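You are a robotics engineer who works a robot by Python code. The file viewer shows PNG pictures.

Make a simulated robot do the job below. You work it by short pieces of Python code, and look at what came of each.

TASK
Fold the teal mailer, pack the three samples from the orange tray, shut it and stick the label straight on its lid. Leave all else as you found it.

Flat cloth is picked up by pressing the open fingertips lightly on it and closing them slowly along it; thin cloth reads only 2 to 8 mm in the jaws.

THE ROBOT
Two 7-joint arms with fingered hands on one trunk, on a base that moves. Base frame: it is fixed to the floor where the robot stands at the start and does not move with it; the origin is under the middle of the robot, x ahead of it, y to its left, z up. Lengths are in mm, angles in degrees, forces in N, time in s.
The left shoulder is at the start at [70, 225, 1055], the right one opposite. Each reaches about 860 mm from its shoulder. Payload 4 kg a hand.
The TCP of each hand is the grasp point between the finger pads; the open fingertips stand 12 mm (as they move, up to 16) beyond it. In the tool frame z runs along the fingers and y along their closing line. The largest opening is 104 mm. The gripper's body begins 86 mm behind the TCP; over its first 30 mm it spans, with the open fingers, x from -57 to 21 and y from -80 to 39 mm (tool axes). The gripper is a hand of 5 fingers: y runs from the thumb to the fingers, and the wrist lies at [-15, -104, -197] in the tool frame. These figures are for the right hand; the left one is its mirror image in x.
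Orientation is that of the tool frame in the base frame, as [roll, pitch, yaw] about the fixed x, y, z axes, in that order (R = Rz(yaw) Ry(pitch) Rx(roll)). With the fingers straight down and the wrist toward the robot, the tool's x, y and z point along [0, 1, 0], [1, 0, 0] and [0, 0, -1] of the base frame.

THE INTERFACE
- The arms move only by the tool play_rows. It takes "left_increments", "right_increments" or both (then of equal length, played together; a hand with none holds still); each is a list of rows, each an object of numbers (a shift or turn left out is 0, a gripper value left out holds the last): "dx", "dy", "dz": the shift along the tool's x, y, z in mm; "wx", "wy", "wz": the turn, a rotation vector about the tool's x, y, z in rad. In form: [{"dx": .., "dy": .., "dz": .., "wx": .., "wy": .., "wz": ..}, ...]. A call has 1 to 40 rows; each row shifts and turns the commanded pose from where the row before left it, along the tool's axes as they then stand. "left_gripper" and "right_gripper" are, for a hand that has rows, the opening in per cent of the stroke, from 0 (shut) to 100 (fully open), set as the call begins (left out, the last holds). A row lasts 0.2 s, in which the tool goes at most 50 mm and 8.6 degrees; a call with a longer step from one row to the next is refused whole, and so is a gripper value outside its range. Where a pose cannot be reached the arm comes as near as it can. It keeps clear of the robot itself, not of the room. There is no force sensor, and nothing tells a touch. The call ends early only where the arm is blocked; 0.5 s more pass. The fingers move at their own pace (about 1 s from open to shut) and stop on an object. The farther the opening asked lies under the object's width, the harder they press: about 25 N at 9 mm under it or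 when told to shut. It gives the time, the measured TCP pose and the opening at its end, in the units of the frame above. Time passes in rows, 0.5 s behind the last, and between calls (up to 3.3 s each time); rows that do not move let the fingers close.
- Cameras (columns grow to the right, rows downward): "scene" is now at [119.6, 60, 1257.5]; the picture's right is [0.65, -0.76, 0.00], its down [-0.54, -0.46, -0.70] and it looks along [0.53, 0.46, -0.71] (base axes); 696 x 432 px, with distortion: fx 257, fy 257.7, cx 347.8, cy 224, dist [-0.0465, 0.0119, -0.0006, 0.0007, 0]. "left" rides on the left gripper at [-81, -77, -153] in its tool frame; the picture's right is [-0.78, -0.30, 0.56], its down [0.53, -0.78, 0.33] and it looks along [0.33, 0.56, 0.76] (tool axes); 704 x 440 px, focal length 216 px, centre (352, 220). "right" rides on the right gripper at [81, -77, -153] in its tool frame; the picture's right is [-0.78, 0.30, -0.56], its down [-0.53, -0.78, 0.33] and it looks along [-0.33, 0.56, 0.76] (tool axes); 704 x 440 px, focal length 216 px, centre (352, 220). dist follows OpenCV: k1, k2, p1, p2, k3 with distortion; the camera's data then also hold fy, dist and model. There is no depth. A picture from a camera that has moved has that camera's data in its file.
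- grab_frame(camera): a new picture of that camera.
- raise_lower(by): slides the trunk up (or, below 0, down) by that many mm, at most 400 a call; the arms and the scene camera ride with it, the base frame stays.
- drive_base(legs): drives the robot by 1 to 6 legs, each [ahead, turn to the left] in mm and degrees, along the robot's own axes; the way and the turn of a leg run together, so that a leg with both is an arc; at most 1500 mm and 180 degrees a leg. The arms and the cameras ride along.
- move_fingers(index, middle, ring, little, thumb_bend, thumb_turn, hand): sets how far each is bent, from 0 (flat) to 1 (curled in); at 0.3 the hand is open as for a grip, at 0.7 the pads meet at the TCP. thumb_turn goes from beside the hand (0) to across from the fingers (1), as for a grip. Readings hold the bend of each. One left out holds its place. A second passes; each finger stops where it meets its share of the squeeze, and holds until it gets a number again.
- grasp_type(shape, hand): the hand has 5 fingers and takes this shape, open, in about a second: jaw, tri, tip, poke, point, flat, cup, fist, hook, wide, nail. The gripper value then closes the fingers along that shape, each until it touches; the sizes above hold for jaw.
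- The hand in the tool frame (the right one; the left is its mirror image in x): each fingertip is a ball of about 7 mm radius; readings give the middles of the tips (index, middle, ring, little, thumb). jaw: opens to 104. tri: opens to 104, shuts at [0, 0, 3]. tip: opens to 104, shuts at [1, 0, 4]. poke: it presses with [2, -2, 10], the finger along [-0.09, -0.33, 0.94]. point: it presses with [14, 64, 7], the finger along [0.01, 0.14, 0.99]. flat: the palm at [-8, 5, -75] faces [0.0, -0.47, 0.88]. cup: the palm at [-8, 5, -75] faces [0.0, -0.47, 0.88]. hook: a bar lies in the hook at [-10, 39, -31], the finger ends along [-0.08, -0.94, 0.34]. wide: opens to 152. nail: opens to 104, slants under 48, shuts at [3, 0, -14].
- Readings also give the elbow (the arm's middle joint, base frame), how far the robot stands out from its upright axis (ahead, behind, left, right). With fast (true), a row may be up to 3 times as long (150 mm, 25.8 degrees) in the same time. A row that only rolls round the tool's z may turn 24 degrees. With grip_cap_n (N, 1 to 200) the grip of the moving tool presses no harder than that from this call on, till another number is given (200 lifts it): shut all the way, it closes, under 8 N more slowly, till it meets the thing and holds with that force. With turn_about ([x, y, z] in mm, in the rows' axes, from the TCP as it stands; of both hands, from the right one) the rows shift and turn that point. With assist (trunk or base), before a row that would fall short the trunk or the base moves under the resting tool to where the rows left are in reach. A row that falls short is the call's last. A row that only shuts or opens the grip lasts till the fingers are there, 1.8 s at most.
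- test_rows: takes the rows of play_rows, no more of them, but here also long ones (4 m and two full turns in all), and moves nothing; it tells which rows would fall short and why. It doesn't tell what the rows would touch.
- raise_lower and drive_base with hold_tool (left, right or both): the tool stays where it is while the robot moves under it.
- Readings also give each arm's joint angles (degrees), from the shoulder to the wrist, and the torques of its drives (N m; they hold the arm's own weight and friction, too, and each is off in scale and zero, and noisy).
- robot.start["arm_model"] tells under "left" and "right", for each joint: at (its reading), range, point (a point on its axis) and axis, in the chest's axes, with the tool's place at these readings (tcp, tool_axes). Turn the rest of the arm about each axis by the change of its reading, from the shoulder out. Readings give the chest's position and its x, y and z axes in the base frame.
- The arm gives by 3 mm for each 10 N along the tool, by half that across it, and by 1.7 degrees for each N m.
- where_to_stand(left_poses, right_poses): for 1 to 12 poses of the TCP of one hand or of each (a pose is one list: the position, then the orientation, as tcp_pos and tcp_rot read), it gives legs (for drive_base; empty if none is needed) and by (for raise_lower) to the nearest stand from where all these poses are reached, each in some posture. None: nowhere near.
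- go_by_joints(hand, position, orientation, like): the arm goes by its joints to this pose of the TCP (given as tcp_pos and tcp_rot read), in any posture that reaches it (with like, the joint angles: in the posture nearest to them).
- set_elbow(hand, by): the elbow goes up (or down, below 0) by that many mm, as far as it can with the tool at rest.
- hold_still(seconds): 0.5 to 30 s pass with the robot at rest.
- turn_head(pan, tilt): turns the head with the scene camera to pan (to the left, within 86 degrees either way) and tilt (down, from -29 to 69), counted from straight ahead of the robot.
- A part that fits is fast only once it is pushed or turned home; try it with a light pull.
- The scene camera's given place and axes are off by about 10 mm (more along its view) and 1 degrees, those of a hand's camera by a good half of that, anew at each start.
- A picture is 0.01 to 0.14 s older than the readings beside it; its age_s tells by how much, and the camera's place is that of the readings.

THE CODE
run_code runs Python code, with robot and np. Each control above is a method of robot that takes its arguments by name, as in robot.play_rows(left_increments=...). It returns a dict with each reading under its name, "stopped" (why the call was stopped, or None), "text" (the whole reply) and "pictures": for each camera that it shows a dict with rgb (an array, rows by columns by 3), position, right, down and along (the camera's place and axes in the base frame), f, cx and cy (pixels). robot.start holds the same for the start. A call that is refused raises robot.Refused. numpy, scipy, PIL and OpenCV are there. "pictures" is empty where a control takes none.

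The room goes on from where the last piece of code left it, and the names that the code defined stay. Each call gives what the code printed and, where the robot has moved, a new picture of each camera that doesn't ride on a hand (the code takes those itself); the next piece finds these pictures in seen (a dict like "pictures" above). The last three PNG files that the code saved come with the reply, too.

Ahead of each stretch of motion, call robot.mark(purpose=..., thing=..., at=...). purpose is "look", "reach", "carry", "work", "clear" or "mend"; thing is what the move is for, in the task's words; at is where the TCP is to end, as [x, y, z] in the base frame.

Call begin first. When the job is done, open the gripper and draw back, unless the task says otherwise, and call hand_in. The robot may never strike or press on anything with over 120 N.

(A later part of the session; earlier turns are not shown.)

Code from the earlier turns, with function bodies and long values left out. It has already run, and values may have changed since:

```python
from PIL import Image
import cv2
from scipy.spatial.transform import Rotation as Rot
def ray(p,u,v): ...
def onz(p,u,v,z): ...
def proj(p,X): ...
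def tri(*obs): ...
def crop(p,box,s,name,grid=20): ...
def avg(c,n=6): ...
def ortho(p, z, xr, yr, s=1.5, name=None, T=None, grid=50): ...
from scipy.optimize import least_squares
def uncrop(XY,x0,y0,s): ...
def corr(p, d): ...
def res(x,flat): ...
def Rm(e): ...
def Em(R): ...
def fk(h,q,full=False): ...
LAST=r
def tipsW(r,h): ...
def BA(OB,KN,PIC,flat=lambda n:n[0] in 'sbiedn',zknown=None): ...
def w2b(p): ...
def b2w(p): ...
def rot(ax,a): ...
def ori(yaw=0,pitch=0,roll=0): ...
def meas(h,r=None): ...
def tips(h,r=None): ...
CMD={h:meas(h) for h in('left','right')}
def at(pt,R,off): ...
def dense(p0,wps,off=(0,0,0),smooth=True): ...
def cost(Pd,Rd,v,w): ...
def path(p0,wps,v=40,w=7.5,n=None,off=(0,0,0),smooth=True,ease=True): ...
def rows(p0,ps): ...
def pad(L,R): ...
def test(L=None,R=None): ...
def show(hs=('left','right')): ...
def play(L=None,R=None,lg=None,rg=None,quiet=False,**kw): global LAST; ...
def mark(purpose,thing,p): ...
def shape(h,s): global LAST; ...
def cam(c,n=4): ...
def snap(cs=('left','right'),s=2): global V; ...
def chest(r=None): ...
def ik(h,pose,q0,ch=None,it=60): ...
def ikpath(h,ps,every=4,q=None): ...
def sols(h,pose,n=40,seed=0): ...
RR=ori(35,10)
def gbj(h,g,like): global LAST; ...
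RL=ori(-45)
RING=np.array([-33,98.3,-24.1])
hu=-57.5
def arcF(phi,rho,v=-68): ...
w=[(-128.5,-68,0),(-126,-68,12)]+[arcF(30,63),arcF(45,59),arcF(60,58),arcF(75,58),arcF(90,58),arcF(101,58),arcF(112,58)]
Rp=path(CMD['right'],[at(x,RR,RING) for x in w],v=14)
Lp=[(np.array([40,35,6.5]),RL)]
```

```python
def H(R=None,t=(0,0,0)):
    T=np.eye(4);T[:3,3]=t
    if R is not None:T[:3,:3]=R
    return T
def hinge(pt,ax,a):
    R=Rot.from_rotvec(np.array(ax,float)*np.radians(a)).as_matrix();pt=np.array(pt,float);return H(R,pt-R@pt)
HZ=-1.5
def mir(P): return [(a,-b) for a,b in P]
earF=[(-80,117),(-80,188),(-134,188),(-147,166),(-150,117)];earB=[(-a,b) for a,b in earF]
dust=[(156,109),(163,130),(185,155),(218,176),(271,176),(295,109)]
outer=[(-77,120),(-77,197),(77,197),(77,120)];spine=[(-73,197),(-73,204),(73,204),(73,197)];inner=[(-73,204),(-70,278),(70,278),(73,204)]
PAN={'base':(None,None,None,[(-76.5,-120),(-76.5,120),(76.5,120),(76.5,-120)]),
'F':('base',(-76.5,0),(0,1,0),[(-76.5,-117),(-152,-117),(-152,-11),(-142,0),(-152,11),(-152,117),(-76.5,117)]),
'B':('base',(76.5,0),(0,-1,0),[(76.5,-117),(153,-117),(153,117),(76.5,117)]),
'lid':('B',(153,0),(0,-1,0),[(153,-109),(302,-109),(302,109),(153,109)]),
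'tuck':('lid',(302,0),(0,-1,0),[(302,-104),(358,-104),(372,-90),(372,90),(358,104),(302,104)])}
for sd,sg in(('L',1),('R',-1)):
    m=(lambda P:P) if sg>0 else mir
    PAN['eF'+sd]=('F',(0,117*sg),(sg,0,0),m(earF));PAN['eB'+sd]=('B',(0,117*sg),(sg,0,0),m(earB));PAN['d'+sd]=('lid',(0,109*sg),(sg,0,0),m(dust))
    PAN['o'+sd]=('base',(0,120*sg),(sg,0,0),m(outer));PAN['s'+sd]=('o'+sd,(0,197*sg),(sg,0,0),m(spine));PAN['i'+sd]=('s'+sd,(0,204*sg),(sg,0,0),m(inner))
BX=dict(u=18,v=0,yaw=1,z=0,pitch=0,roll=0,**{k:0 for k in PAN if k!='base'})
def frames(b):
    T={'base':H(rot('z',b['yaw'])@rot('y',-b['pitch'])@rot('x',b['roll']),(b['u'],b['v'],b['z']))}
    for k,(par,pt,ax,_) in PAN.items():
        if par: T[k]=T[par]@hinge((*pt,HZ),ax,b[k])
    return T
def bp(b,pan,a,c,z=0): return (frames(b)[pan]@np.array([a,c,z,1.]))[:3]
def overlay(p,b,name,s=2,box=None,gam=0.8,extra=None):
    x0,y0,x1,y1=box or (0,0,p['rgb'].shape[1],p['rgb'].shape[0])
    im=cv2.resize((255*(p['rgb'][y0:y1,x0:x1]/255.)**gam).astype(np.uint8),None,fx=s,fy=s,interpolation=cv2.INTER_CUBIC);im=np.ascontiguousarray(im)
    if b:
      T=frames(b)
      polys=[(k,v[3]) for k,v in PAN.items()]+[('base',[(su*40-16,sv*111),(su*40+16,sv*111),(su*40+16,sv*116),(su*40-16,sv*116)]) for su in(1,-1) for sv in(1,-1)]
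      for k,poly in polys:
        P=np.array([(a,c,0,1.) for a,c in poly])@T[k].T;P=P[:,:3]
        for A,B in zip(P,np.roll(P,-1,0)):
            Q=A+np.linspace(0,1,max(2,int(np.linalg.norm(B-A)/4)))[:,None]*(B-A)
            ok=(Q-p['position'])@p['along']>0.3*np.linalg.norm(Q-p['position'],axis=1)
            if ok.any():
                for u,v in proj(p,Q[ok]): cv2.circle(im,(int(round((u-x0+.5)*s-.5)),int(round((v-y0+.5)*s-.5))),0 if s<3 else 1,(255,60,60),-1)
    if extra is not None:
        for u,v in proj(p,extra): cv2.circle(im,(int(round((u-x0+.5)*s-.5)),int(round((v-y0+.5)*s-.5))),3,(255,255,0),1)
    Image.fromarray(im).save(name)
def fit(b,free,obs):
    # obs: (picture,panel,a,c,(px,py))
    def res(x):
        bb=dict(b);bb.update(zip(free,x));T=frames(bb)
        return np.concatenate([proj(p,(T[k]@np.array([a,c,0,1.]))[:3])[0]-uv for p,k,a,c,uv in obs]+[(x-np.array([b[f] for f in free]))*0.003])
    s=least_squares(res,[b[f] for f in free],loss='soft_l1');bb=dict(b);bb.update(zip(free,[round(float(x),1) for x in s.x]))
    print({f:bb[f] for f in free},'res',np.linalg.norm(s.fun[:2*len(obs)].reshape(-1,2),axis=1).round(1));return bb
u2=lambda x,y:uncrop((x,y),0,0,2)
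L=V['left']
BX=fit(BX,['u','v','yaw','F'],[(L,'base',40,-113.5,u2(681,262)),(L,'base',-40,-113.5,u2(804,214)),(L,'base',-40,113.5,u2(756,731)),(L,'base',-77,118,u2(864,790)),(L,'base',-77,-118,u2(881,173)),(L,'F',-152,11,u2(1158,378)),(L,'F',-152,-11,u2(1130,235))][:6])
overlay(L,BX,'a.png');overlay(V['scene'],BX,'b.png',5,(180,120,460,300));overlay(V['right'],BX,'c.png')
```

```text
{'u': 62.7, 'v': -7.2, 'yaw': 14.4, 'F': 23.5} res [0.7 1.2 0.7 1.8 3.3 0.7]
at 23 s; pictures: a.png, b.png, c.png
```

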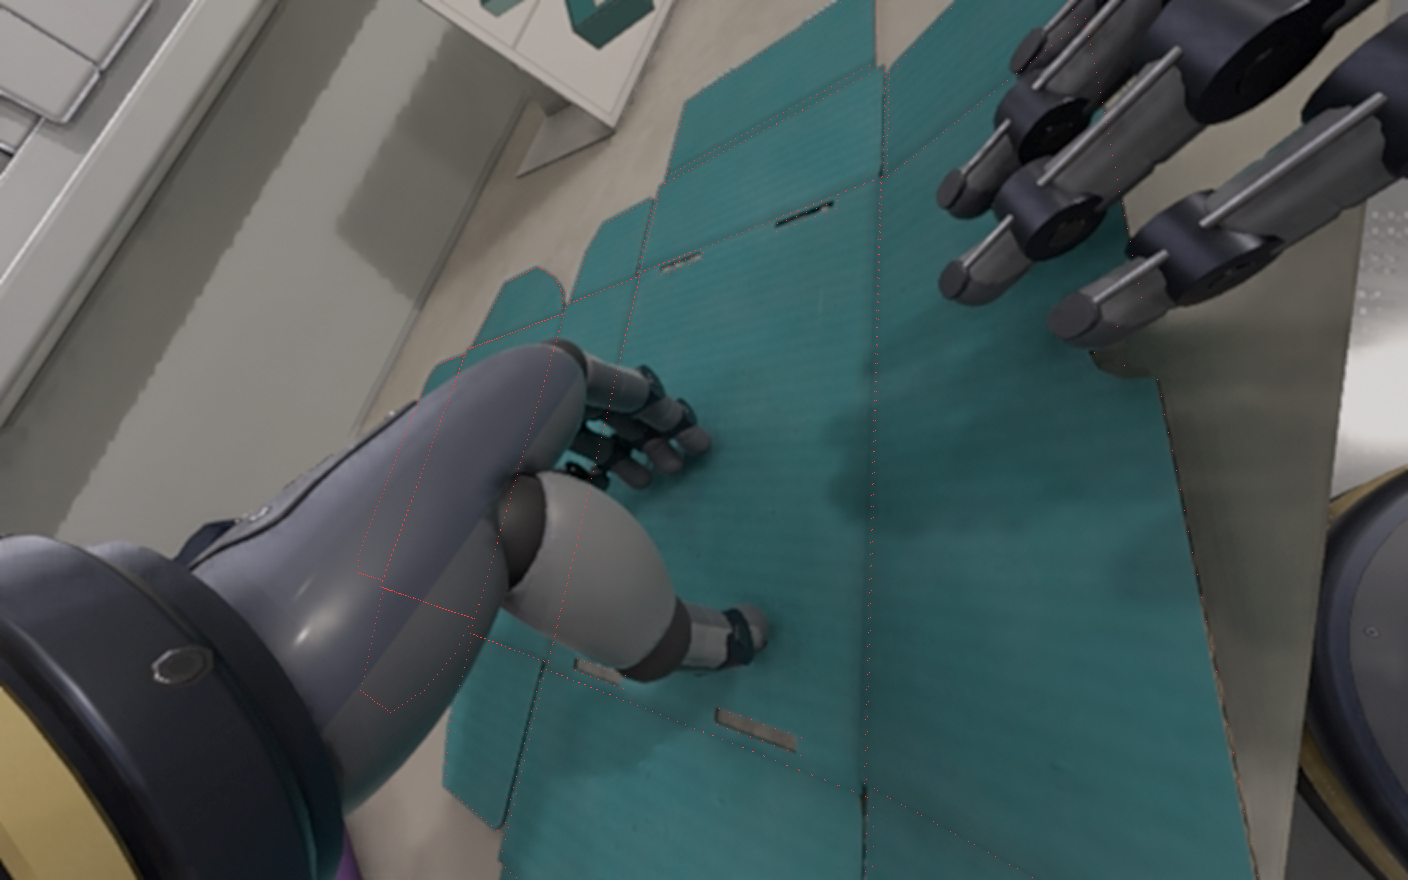

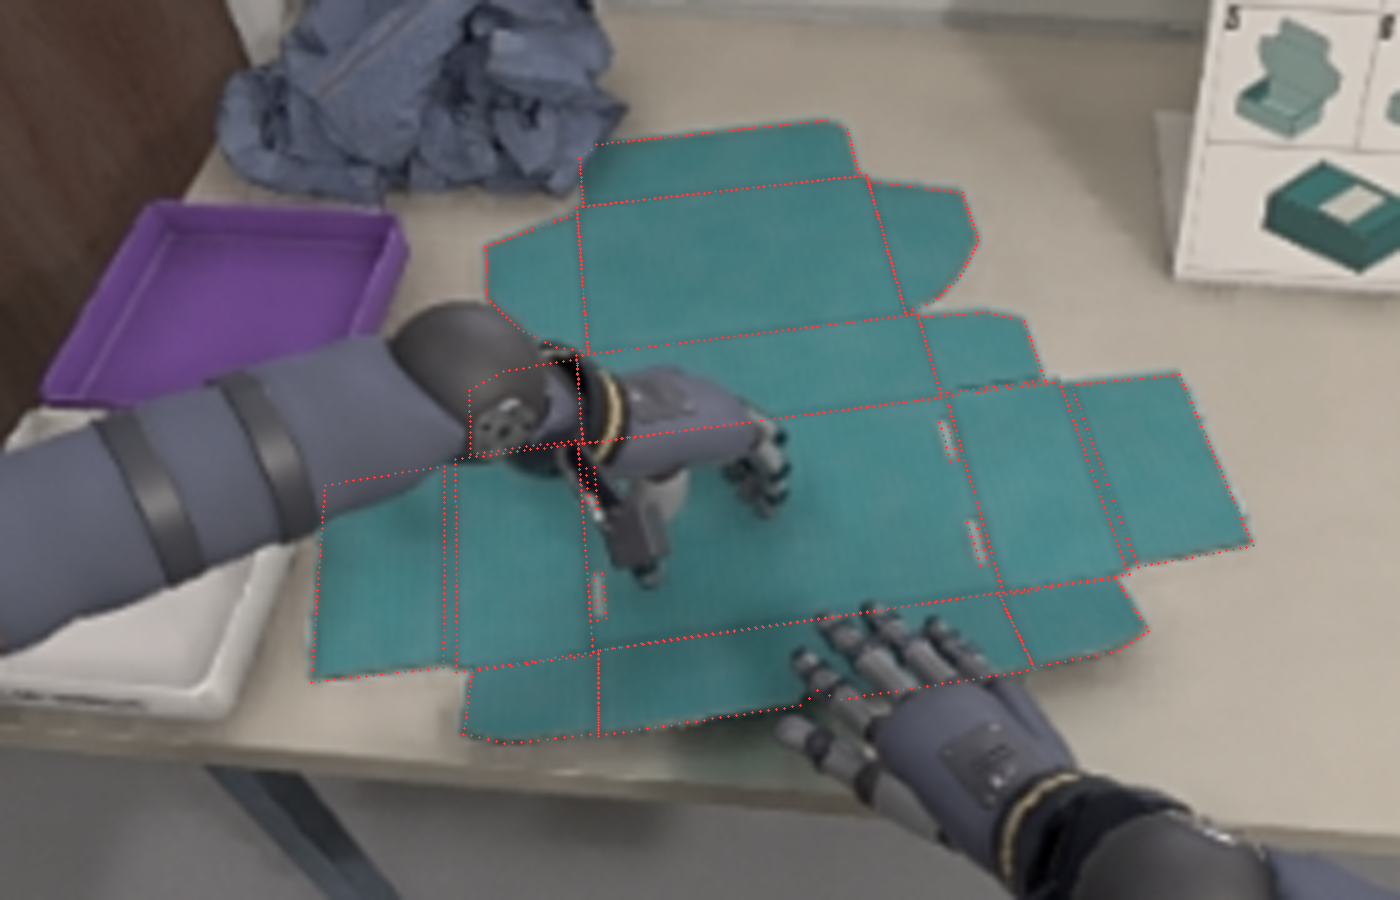

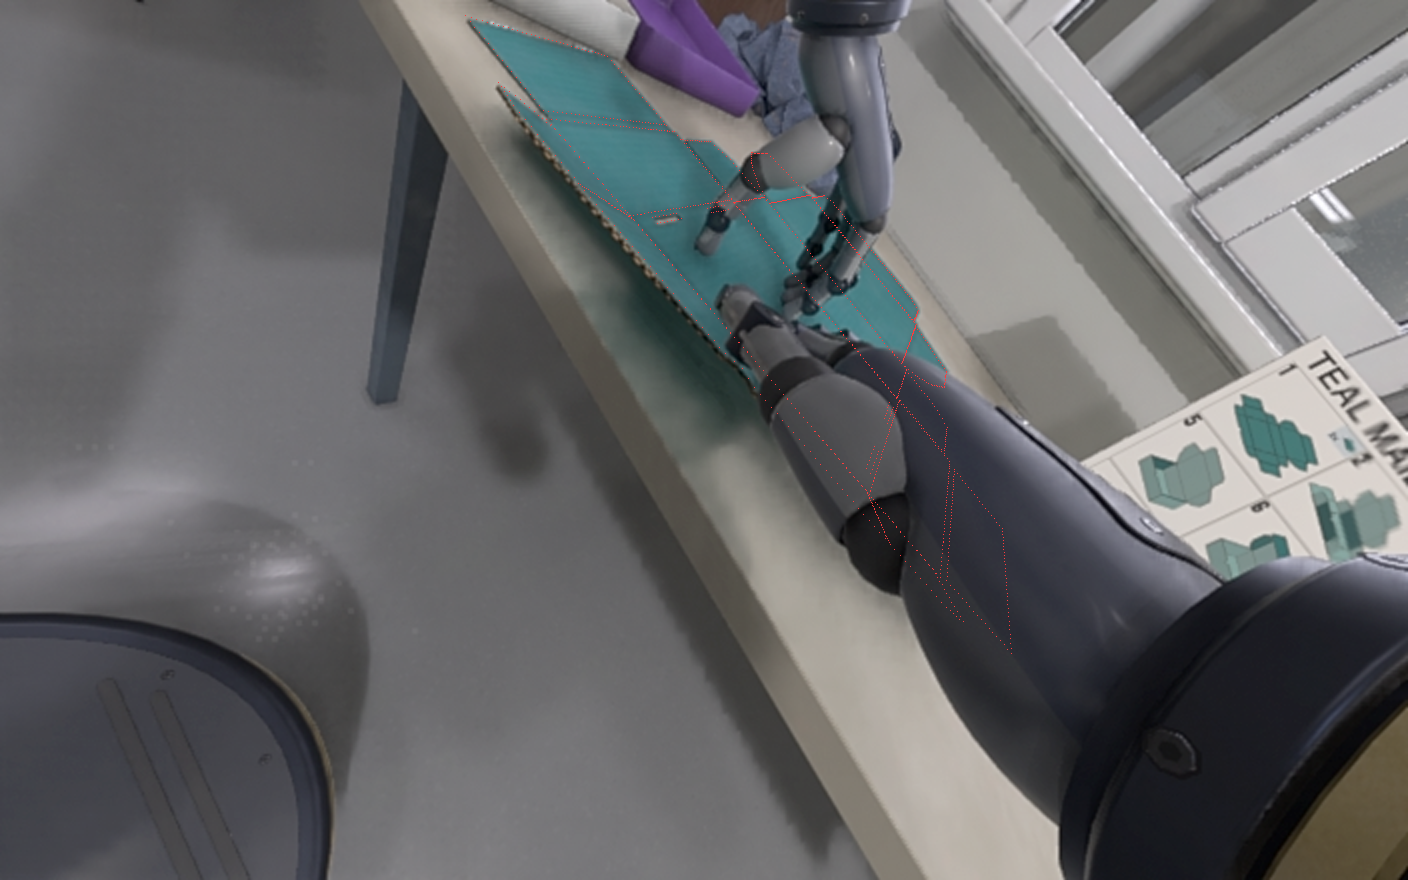

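```python
def jac(h,r=None):
    r=r or LAST;P,RT,pts,axs=fk(h,r[h+'_joint angles'],True);cp,cR=chest(r)
    return (cR@np.cross(axs,P-pts).T/1000),cR@axs.T
def dforce(h,r0,r1=None):
    r1=r1 or LAST;Jv,Jw=jac(h,r1);dt=np.array(r1[h+'_joint torques'])-np.array(r0[h+'_joint torques'])
    w=np.array([1,1,1,1,3,3,3.])
    F=np.linalg.lstsq(Jv.T*w[:,None],-dt*w,rcond=None)[0];print(h,'dF on hand',F.round(1),'dtau',dt.round(2));return F
RL=ori(-90+14.4);pin=bp(BX,'base',-18,0)
Lp=path(CMD['left'],[(np.array([41,33,24.]),ori(-47)),(pin+[0,0,26],RL),(pin+[0,0,15],RL)],v=25,w=7)
Rp=path(CMD['right'],[at((-70,-85,58),RR,RING),at((-175,-115,35),RR,RING)],n=len(Lp))
test(Lp,Rp)
mark('mend','teal mailer: pin it anew',pin+[0,0,2])
rA=play(Lp,Rp,lg=95)
play(path(CMD['left'],[(pin+[0,0,2],RL)],n=3))
dforce('left',rA)
snap(['left'])
```

```text
7 rows: every row is in reach
left fingertips at the last pose, as now bent (base frame): [[640.0, 339.0, 797.0], [655.0, 348.0, 797.0], [669.0, 356.0, 801.0], [683.0, 362.0, 813.0], [603.0, 413.0, 798.0]]
right fingertips at the last pose, as now bent (base frame): [[407.0, 238.0, 816.0], [432.0, 234.0, 817.0], [444.0, 214.0, 821.0], [444.0, 180.0, 825.0], [359.0, 224.0, 836.0]]
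t 24.8 rows 7 chest z 1236.3
left tcp [ 44.9 -13.5  14.9] err [-0.3 -1.9 -0.1] rot err [-0.2 -0.   0.1] open 96.9 jaw elbow [-207.  276.  280.]
   tips [[52.7, -69.3, 11.3], [69.3, -65.8, 11.0], [86.3, -62.0, 13.9], [99.8, -52.8, 32.4], [31.2, 41.8, 12.9]]
   q [55.6, 25.4, -74.2, 69.1, 87.6, -50.2, -46.6] tau [18.01, 0.53, 4.79, 2.03, 0.3, 0.85, 0.0]
right tcp [-270.3 -140.    -6. ] err [-0.5  1.1 -0.2] rot err [-0.   0.   0.2] open 0.0 flat elbow [-432. -536.  212.]
   tips [[-205.3, -80.3, 29.3], [-181.3, -90.9, 30.4], [-176.4, -113.8, 34.8], [-185.2, -147.0, 38.8], [-253.7, -79.4, 50.8]]
   q [1.7, 47.8, -74.7, 131.9, -25.8, -55.0, 58.5] tau [2.14, 4.21, 2.12, 5.87, -0.82, 0.52, 0.12]
t 25.6 rows 3 chest z 1235.0
left tcp [ 45.7 -14.1   8.4] err [ 0.5 -2.4  6.4] rot err [-0.9 -0.5  0.1] open 96.1 jaw elbow [-208.  274.  276.]
   tips [[53.5, -69.9, 5.5], [70.9, -66.0, 6.7], [87.1, -62.6, 8.3], [100.5, -53.1, 26.8], [32.0, 41.2, 5.6]]
   q [54.5, 25.0, -73.6, 67.7, 88.1, -49.2, -48.6] tau [13.9, 1.32, 2.96, 1.29, -0.12, 0.01, -0.09]
right tcp [-269.8 -141.8   -6.8] err [-0.  -0.7 -1. ] rot err [-0.  -0.1  0.2] open 0.0 flat elbow [-435. -534.  216.]
   tips [[-204.9, -82.1, 28.7], [-180.9, -92.7, 29.8], [-176.0, -115.6, 34.2], [-184.8, -148.8, 38.2], [-253.3, -81.2, 50.0]]
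   q [1.7, 47.8, -74.7, 131.8, -25.7, -55.0, 58.5] tau [2.57, 4.13, 1.75, 6.5, -0.85, 0.62, 0.04]
left dF on hand [ 1.9 -0.8  5.7] dtau [-4.11  0.79 -1.83 -0.74 -0.42 -0.84 -0.09]
at 26 s; pictures: scene, left.png
```

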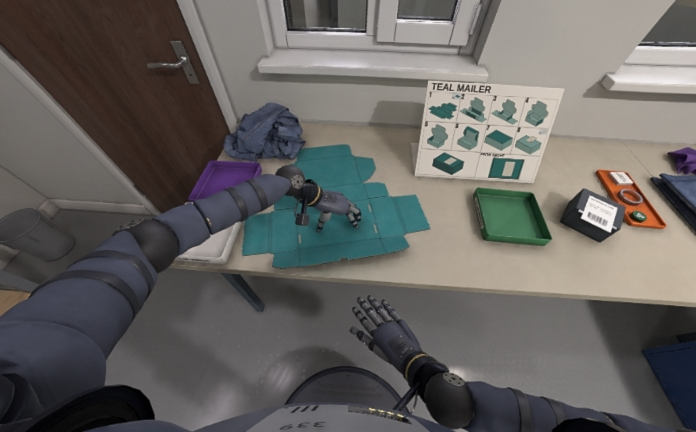

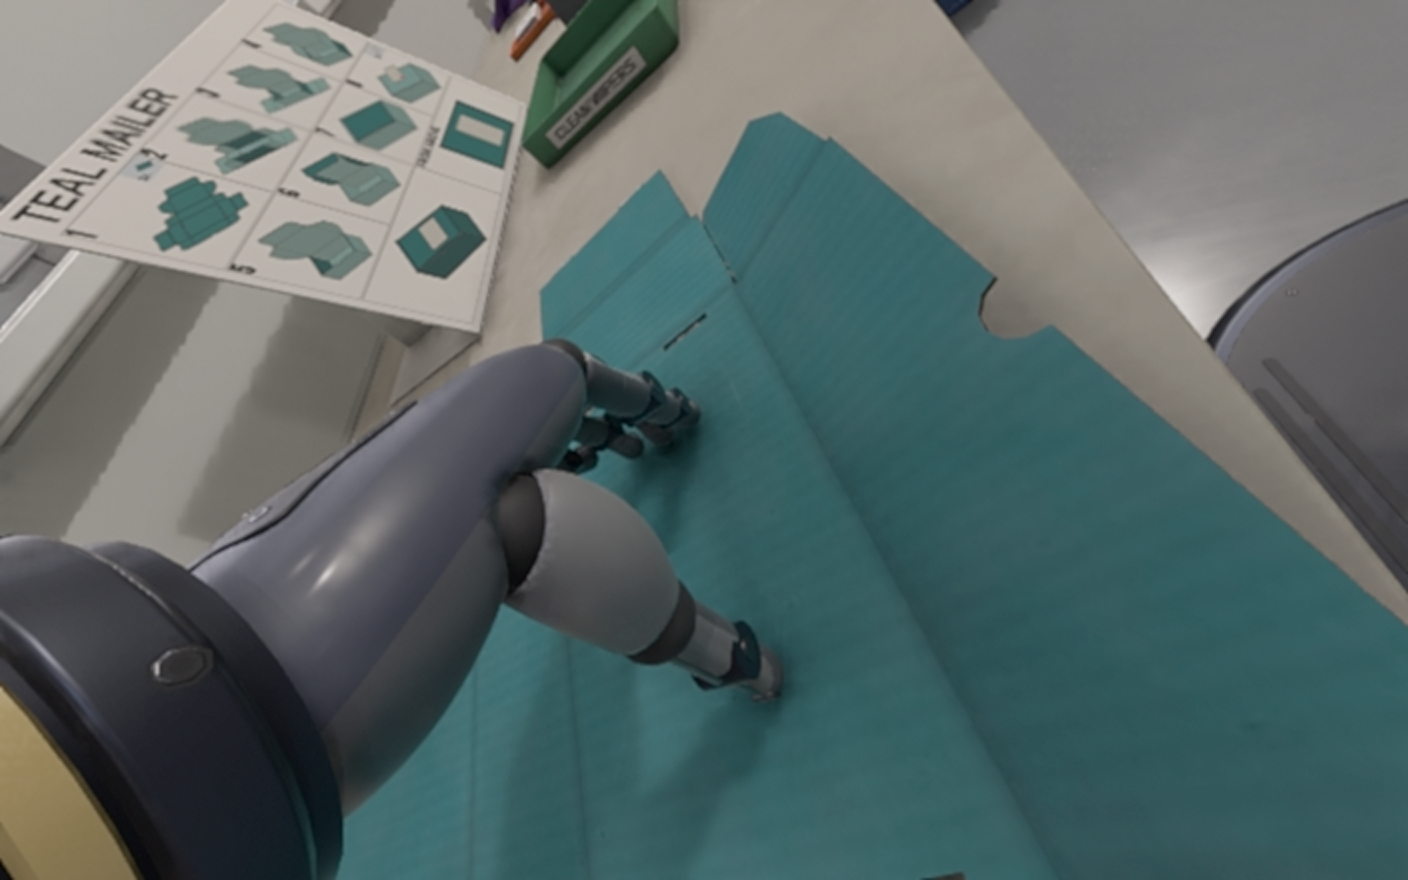

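```python
RL=ori(-90)
Lp=path(CMD['left'],[(np.array([-20-18,-80,1.]),RL)],n=9)
Rp=path(CMD['right'],[at((-175,-112,0),RR,RING),at((-150,-108,-12),RR,RING)],n=5)
test(Lp,Rp)
mark('carry','teal mailer',Lp[-1][0])
play(Lp,Rp)
snap(['left'])
BX.update(u=-20,v=-80,yaw=0)
overlay(V['left'],BX,'left.png');overlay(V['scene'],BX,'b.png',5,(200,140,480,320))
```

```text
9 rows: every row is in reach
left fingertips at the last pose, as now bent (base frame): [[576.0, 231.0, 783.0], [592.0, 236.0, 784.0], [609.0, 240.0, 786.0], [621.0, 249.0, 804.0], [549.0, 341.0, 785.0]]
right fingertips at the last pose, as now bent (base frame): [[429.0, 251.0, 769.0], [454.0, 248.0, 770.0], [466.0, 228.0, 774.0], [466.0, 194.0, 778.0], [381.0, 238.0, 789.0]]
t 27.8 rows 9 chest z 1235.0
left tcp [-34.8 -81.9   7. ] err [ 3.2 -1.9  6. ] rot err [-1.  -0.5  0.3] open 95.6 jaw elbow [-211.  265.  265.]
   tips [[-41.0, -137.9, 4.1], [-23.8, -138.1, 4.7], [-6.6, -139.1, 7.0], [7.7, -134.9, 25.4], [-34.5, -25.0, 4.2]]
   q [53.2, 23.3, -78.7, 79.7, 84.4, -50.5, -46.8] tau [10.98, -1.2, 1.5, 1.36, 0.11, -1.23, -0.18]
right tcp [-246.2 -133.5  -54.4] err [-1.4  0.6 -1.6] rot err [-0.  0.  0.] open 0.0 flat elbow [-422. -517.  200.]
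   tips [[-181.0, -74.0, -19.1], [-157.0, -84.7, -18.0], [-152.2, -107.6, -13.6], [-161.1, -140.7, -9.6], [-229.4, -73.0, 2.4]]
   q [4.3, 43.9, -74.6, 120.8, -25.5, -48.3, 61.0] tau [3.06, 4.39, 2.47, 6.16, -0.82, 0.51, 0.12]
at 28 s; pictures: scene, left.png, b.png
```

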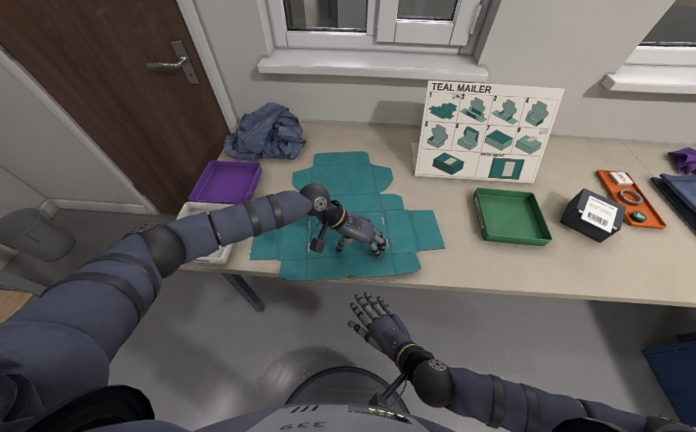

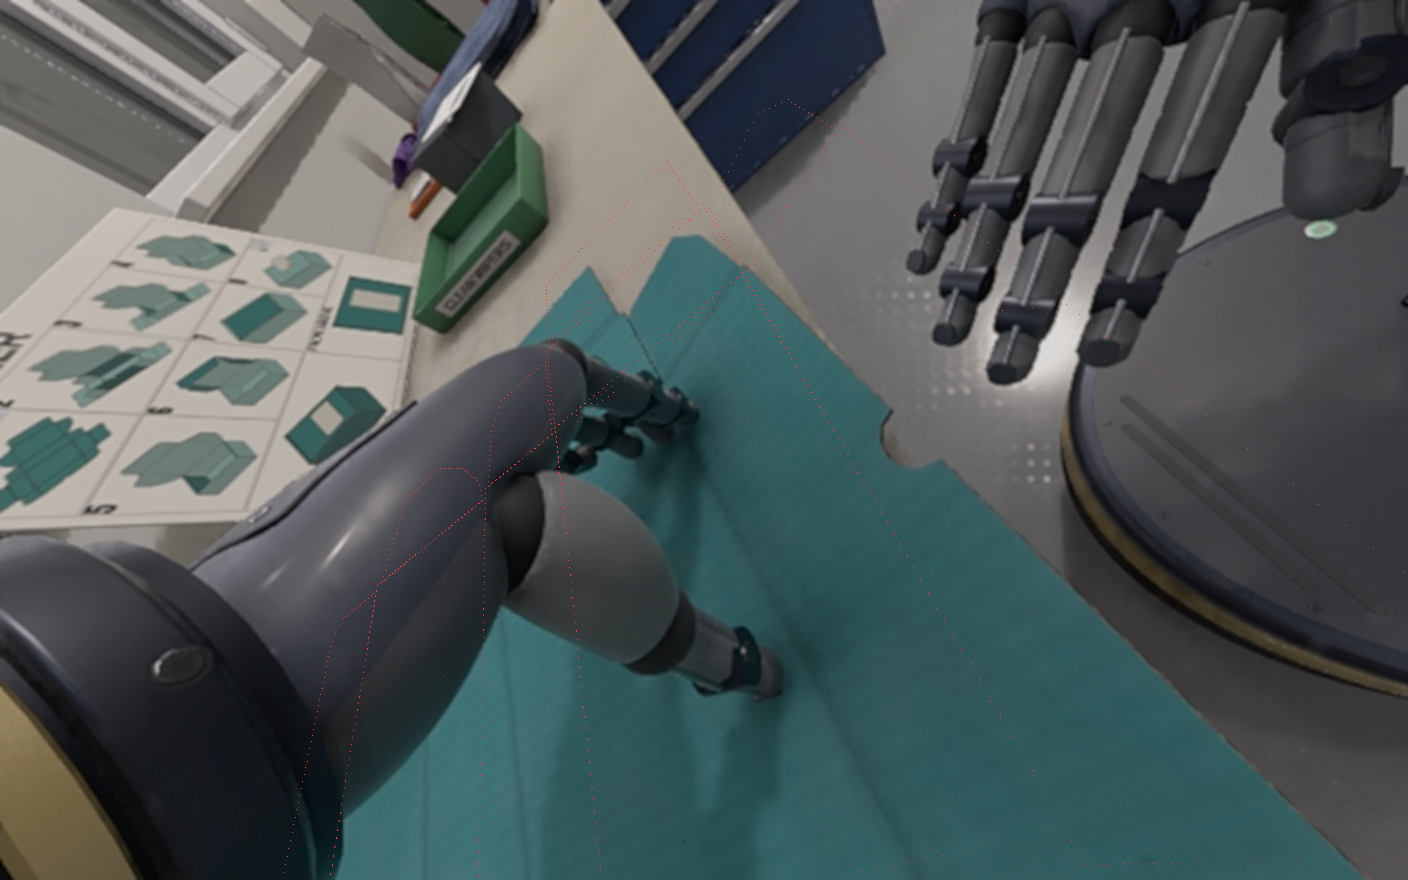

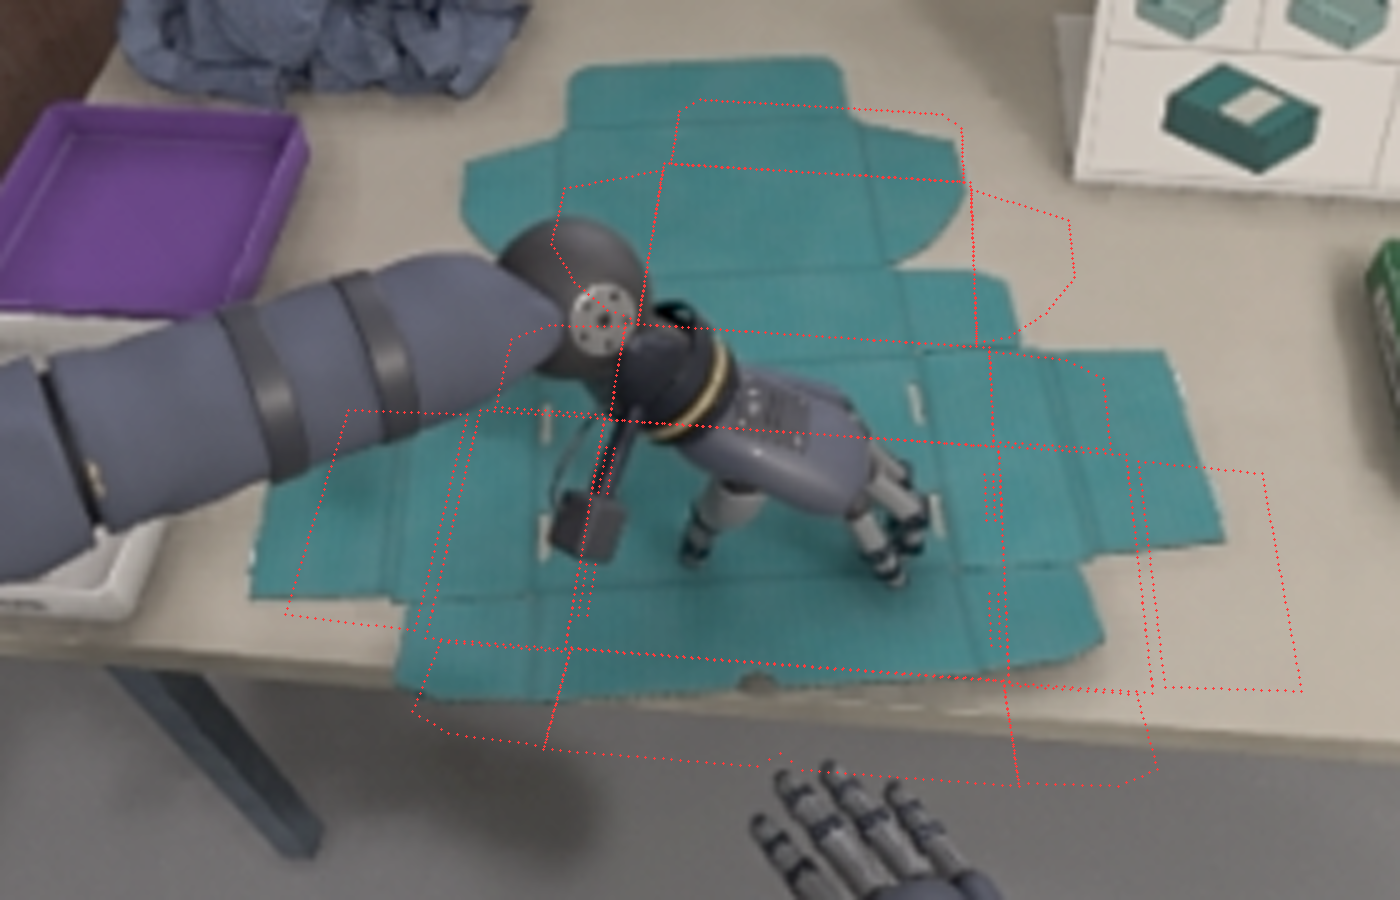

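```python
Sx=V['scene'];L=V['left'];us=lambda x,y:uncrop((x,y),200,140,5)
BX=fit(BX,['u','v','yaw','F'],[(Sx,'base',40,-113.5,us(915,404)),(Sx,'base',-40,-113.5,us(937,515)),(Sx,'base',40,113.5,us(546,425)),(Sx,'base',-40,113.5,us(544,538)),(Sx,'iR',70,-278,us(1165,351)),(Sx,'iR',-70,-278,us(1226,541)),(Sx,'iL',-70,278,us(250,597)),(L,'F',-152,11,u2(944,461)),(L,'F',-152,-11,u2(892,410)),(L,'iR',-70,-278,u2(590,267))])
overlay(V['left'],BX,'left.png');overlay(V['right'],BX,'right.png')
def tobox(P,b=None): 
    T=np.linalg.inv(frames(b or BX)['base']);return np.array(P)@T[:3,:3].T+T[:3,3]
print(tobox(tips('left')).round(1));dforce('left',rA)
```

```text
{'u': 29.1, 'v': -42.6, 'yaw': 8.4, 'F': 12.3} res [0.4 0.7 0.9 0.8 0.8 0.6 0.6 1.2 0.9 1.4]
[[-83.2 -84.    4.1]
 [-66.3 -86.8   4.7]
 [-49.4 -90.2   7. ]
 [-34.6 -88.2  25.4]
 [-60.3  26.7   4.2]]
left dF on hand [6.2 0.4 9.3] dtau [-7.03 -1.73 -3.29 -0.67 -0.19 -2.08 -0.18]
at 28 s; pictures: left.png, right.png
```

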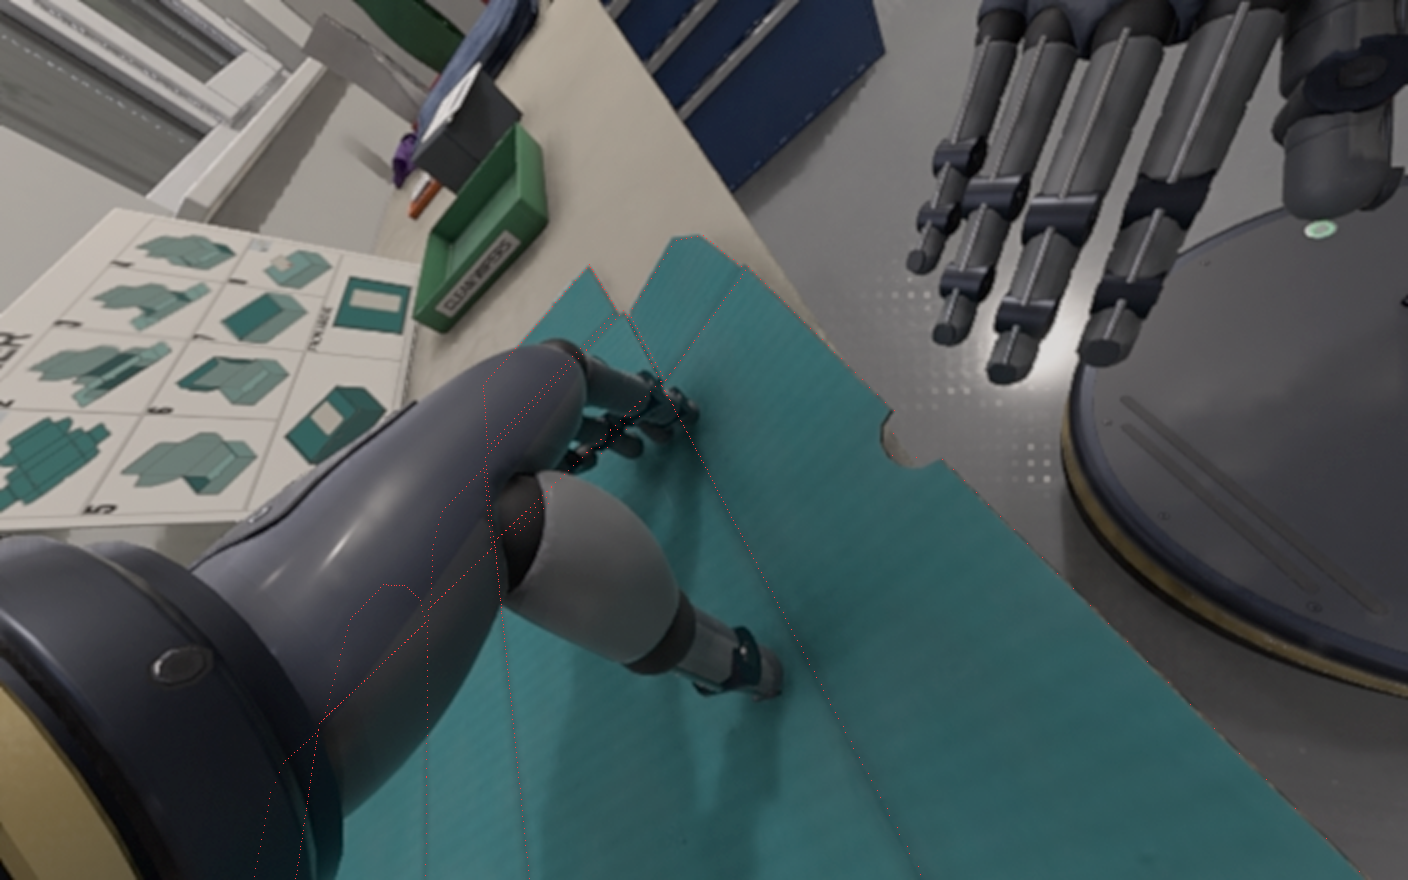

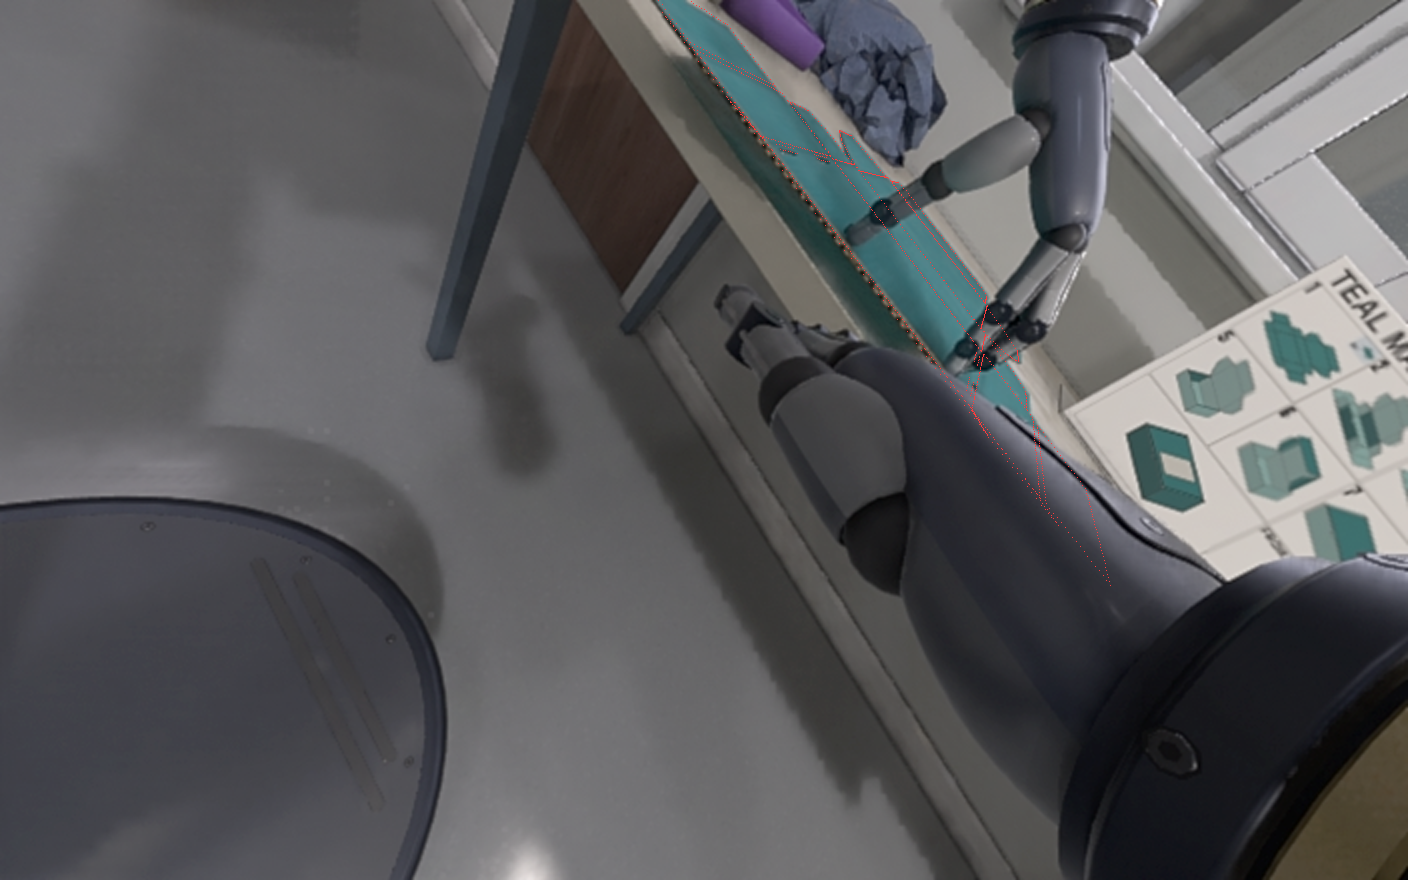

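```python
RL=ori(-90+BX['yaw']);pin=bp(BX,'base',-15,0)
c=CMD['left']
Lp=path(c,[(c[0]+[4,1,19],c[1]),(pin+[-12,-8,24],RL),(pin+[0,0,14],RL),(pin+[0,0,-5],RL)],v=16)
RR=ori(35,14,-3)
FTR=np.array(LAST['right_fingertips']);print(((FTR-RING)@RR.T).round(1))
Rp=path(CMD['right'],[at(bp(BX,'base',-172,-30,9),RR,RING)],n=len(Lp))
test(Lp,Rp)
mark('reach','teal mailer front wall',Rp[-1][0])
play(Lp,Rp)
dforce('left',rA)
snap([])
overlay(V['left'],BX,'left.png');overlay(V['right'],BX,'right.png')
print(tobox(tips('left')).round(1),tobox(tips('right')).round(1))
```

```text
[[-28.7  33.7  -8.1]
 [ -5.   22.7  -4.9]
 [ -0.8  -0.3  -0.1]
 [-10.4 -33.3   3.2]
 [-78.7  35.3   9.1]]
8 rows: every row is in reach
left fingertips at the last pose, as now bent (base frame): [[624.0, 282.0, 777.0], [639.0, 288.0, 777.0], [655.0, 295.0, 780.0], [667.0, 305.0, 798.0], [581.0, 387.0, 779.0]]
right fingertips at the last pose, as now bent (base frame): [[439.0, 266.0, 787.0], [464.0, 262.0, 791.0], [475.0, 242.0, 795.0], [475.0, 208.0, 798.0], [390.0, 252.0, 803.0]]
t 30.7 rows 8 chest z 1234.9
left tcp [ 16.4 -46.2   6.4] err [ 2.1 -1.4 11.4] rot err [-1.6 -0.8  0.1] open 92.8 jaw elbow [-209.  268.  270.]
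   tips [[18.9, -102.3, 5.0], [34.9, -99.4, 3.6], [52.5, -98.7, 7.2], [66.7, -94.0, 26.7], [8.6, 10.2, 2.9]]
   q [53.9, 23.8, -75.7, 71.7, 87.7, -49.1, -49.1] tau [9.04, 1.15, 0.52, -0.04, -1.03, -0.17, -0.25]
right tcp [-228.2 -121.7  -40. ] err [-0.4  0.8 -0.2] rot err [-0.1 -0.2 -0.1] open 0.0 flat elbow [-422. -506.  190.]
   tips [[-165.8, -62.9, 0.8], [-142.1, -73.9, 4.1], [-137.9, -96.9, 8.9], [-147.6, -129.8, 12.2], [-215.8, -61.2, 17.9]]
   q [3.8, 41.4, -73.5, 120.7, -30.5, -50.1, 60.7] tau [3.2, 3.59, 2.31, 6.28, -0.84, 0.5, 0.08]
left dF on hand [-0.   1.9 17.1] dtau [-8.97  0.62 -4.27 -2.07 -1.33 -1.02 -0.25]
[[-18.8 -57.6   5. ]
 [ -2.5 -57.1   3.6]
 [ 14.9 -58.9   7.2]
 [ 29.7 -56.3  26.7]
 [-12.6  55.2   2.9]] [[-195.8    8.4    0.8]
 [-173.9   -5.9    4.1]
 [-173.2  -29.3    8.9]
 [-187.5  -60.5   12.2]
 [-245.    17.4   17.9]]
at 33 s; pictures: scene, left.png, right.png
```

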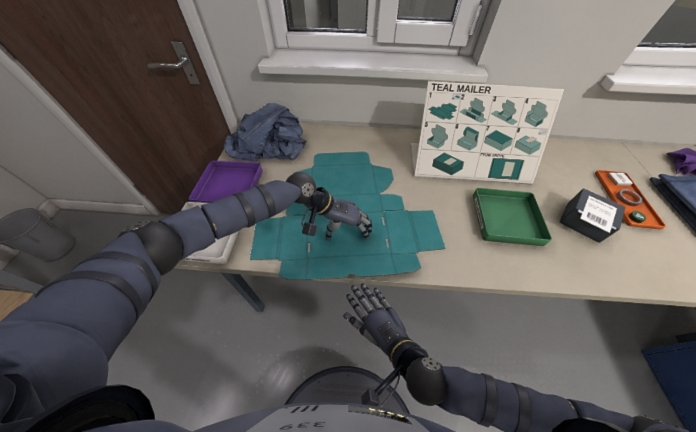

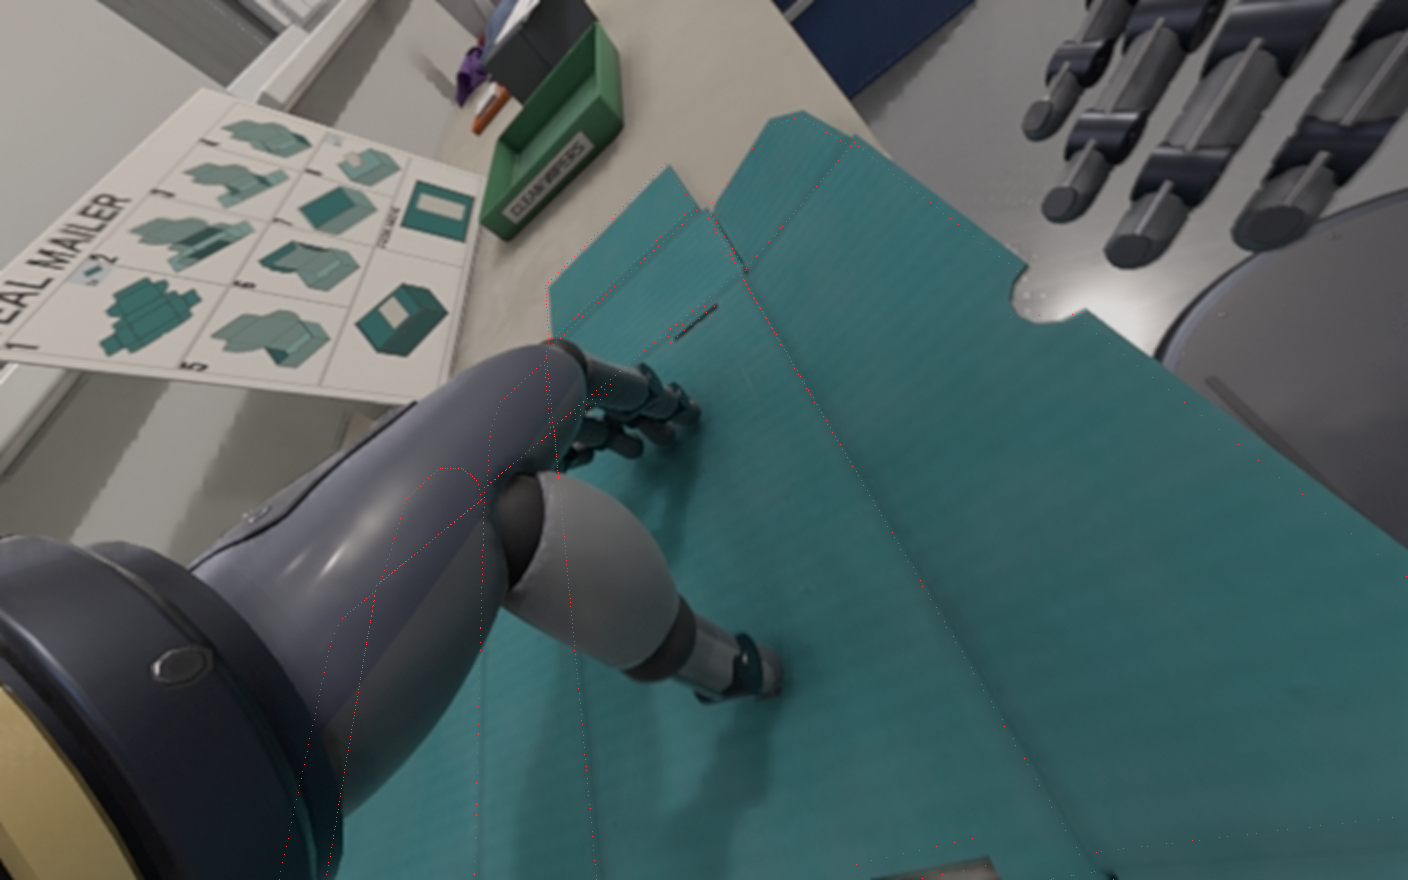

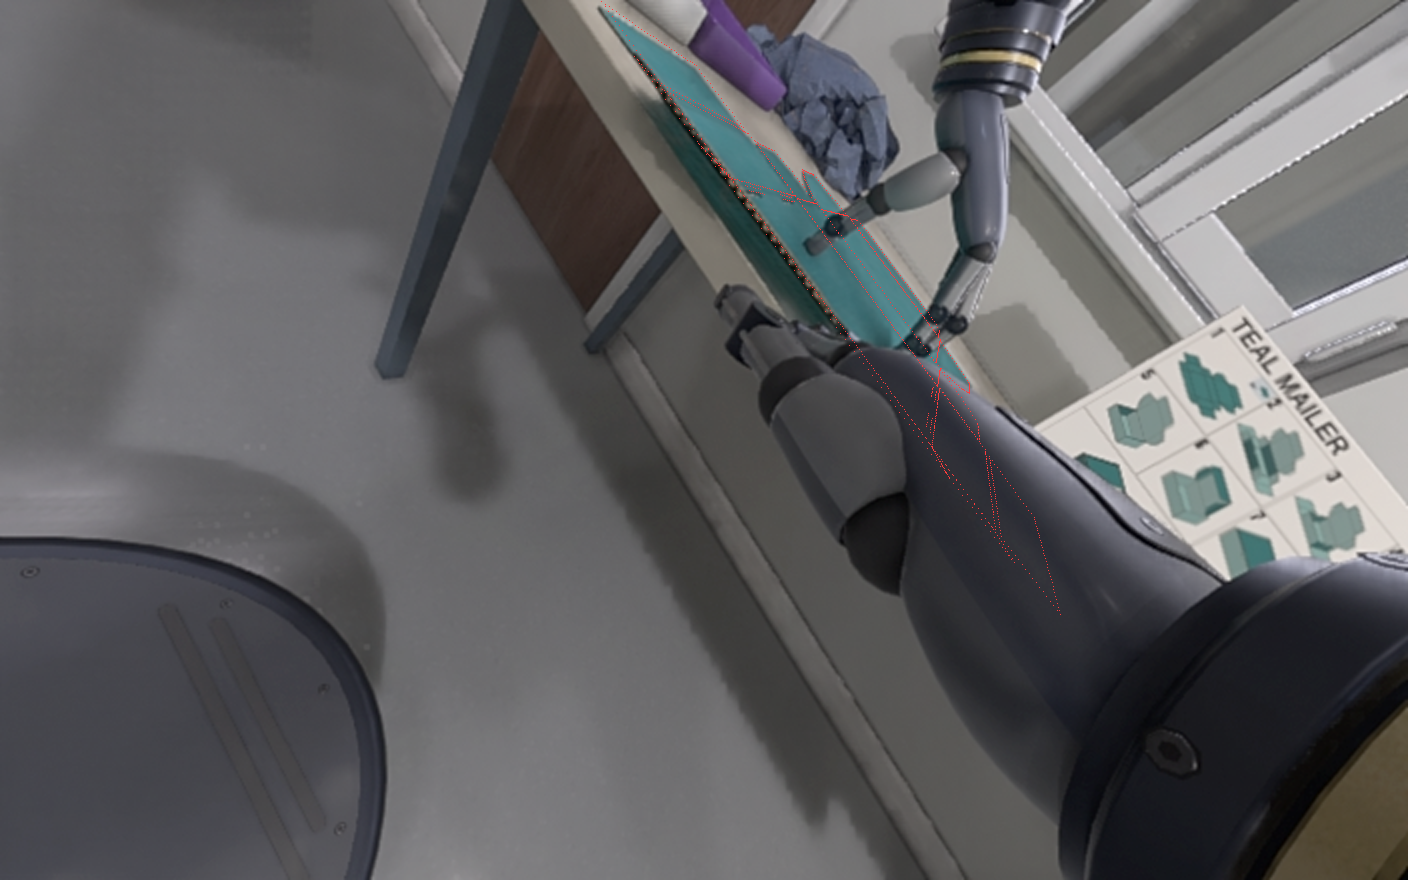

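```python
RR=ori(35,14,6);print(((FTR-RING)@RR.T).round(1))
def arcF(phi,rho,v=-25): return bp(BX,'base',-76.5-rho*np.cos(np.radians(phi)),v,-1.5+rho*np.sin(np.radians(phi)))
w=[bp(BX,'base',-160,-28,5),bp(BX,'base',-146,-26,5),bp(BX,'base',-135,-25,6)]+[arcF(a,57) for a in (20,35,50,65,80,90,98)]
Rp=path(CMD['right'],[at(x,RR,RING) for x in w],v=12)
test(None,Rp)
mark('work','teal mailer: fold the front wall',Rp[-1][0])
rB=LAST
play(None,Rp)
dforce('right',rB)
snap([])
BX['F']=105
overlay(V['left'],BX,'left.png');overlay(V['right'],BX,'right.png')
```

```text
[[-30.3  33.1  -1.3]
 [ -6.1  22.9  -1.6]
 [ -0.8  -0.3  -0.1]
 [ -9.  -33.8  -0.2]
 [-78.7  30.4  20.1]]
12 rows: every row is in reach
right fingertips at the last pose, as now bent (base frame): [[529.0, 313.0, 840.0], [555.0, 310.0, 840.0], [567.0, 290.0, 841.0], [568.0, 256.0, 841.0], [483.0, 296.0, 860.0]]
t 35.6 rows 12 chest z 1235.5
left tcp [ 16.7 -47.4   6.7] err [ 2.4 -2.6 11.7] rot err [-1.2 -0.7  0.4] open 93.1 jaw elbow [-209.  266.  271.]
   tips [[19.5, -103.5, 4.9], [36.6, -102.6, 4.5], [53.0, -99.8, 7.0], [67.3, -95.1, 26.5], [8.6, 9.0, 3.6]]
   q [54.1, 23.6, -75.9, 71.6, 87.3, -49.1, -48.5] tau [8.91, 1.73, -0.09, -0.24, -1.01, -1.27, -0.2]
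right tcp [-130.1 -100.1   10.3] err [-0.7  0.2 -1. ] rot err [-0.3 -0.4  0.1] open 0.0 flat elbow [-333. -502.  217.]
   tips [[-66.5, -43.7, 52.8], [-41.4, -52.8, 55.0], [-36.9, -74.6, 57.0], [-44.1, -110.8, 55.4], [-114.9, -46.4, 74.0]]
   q [24.2, 41.5, -72.7, 118.3, -0.4, -44.6, 54.8] tau [9.09, 2.49, 6.4, 5.22, -1.3, 0.89, 0.11]
right dF on hand [-9.4 -3.9 -0.2] dtau [ 5.89 -1.1   4.09 -1.06 -0.46  0.39  0.03]
at 36 s; pictures: scene, left.png, right.png
```

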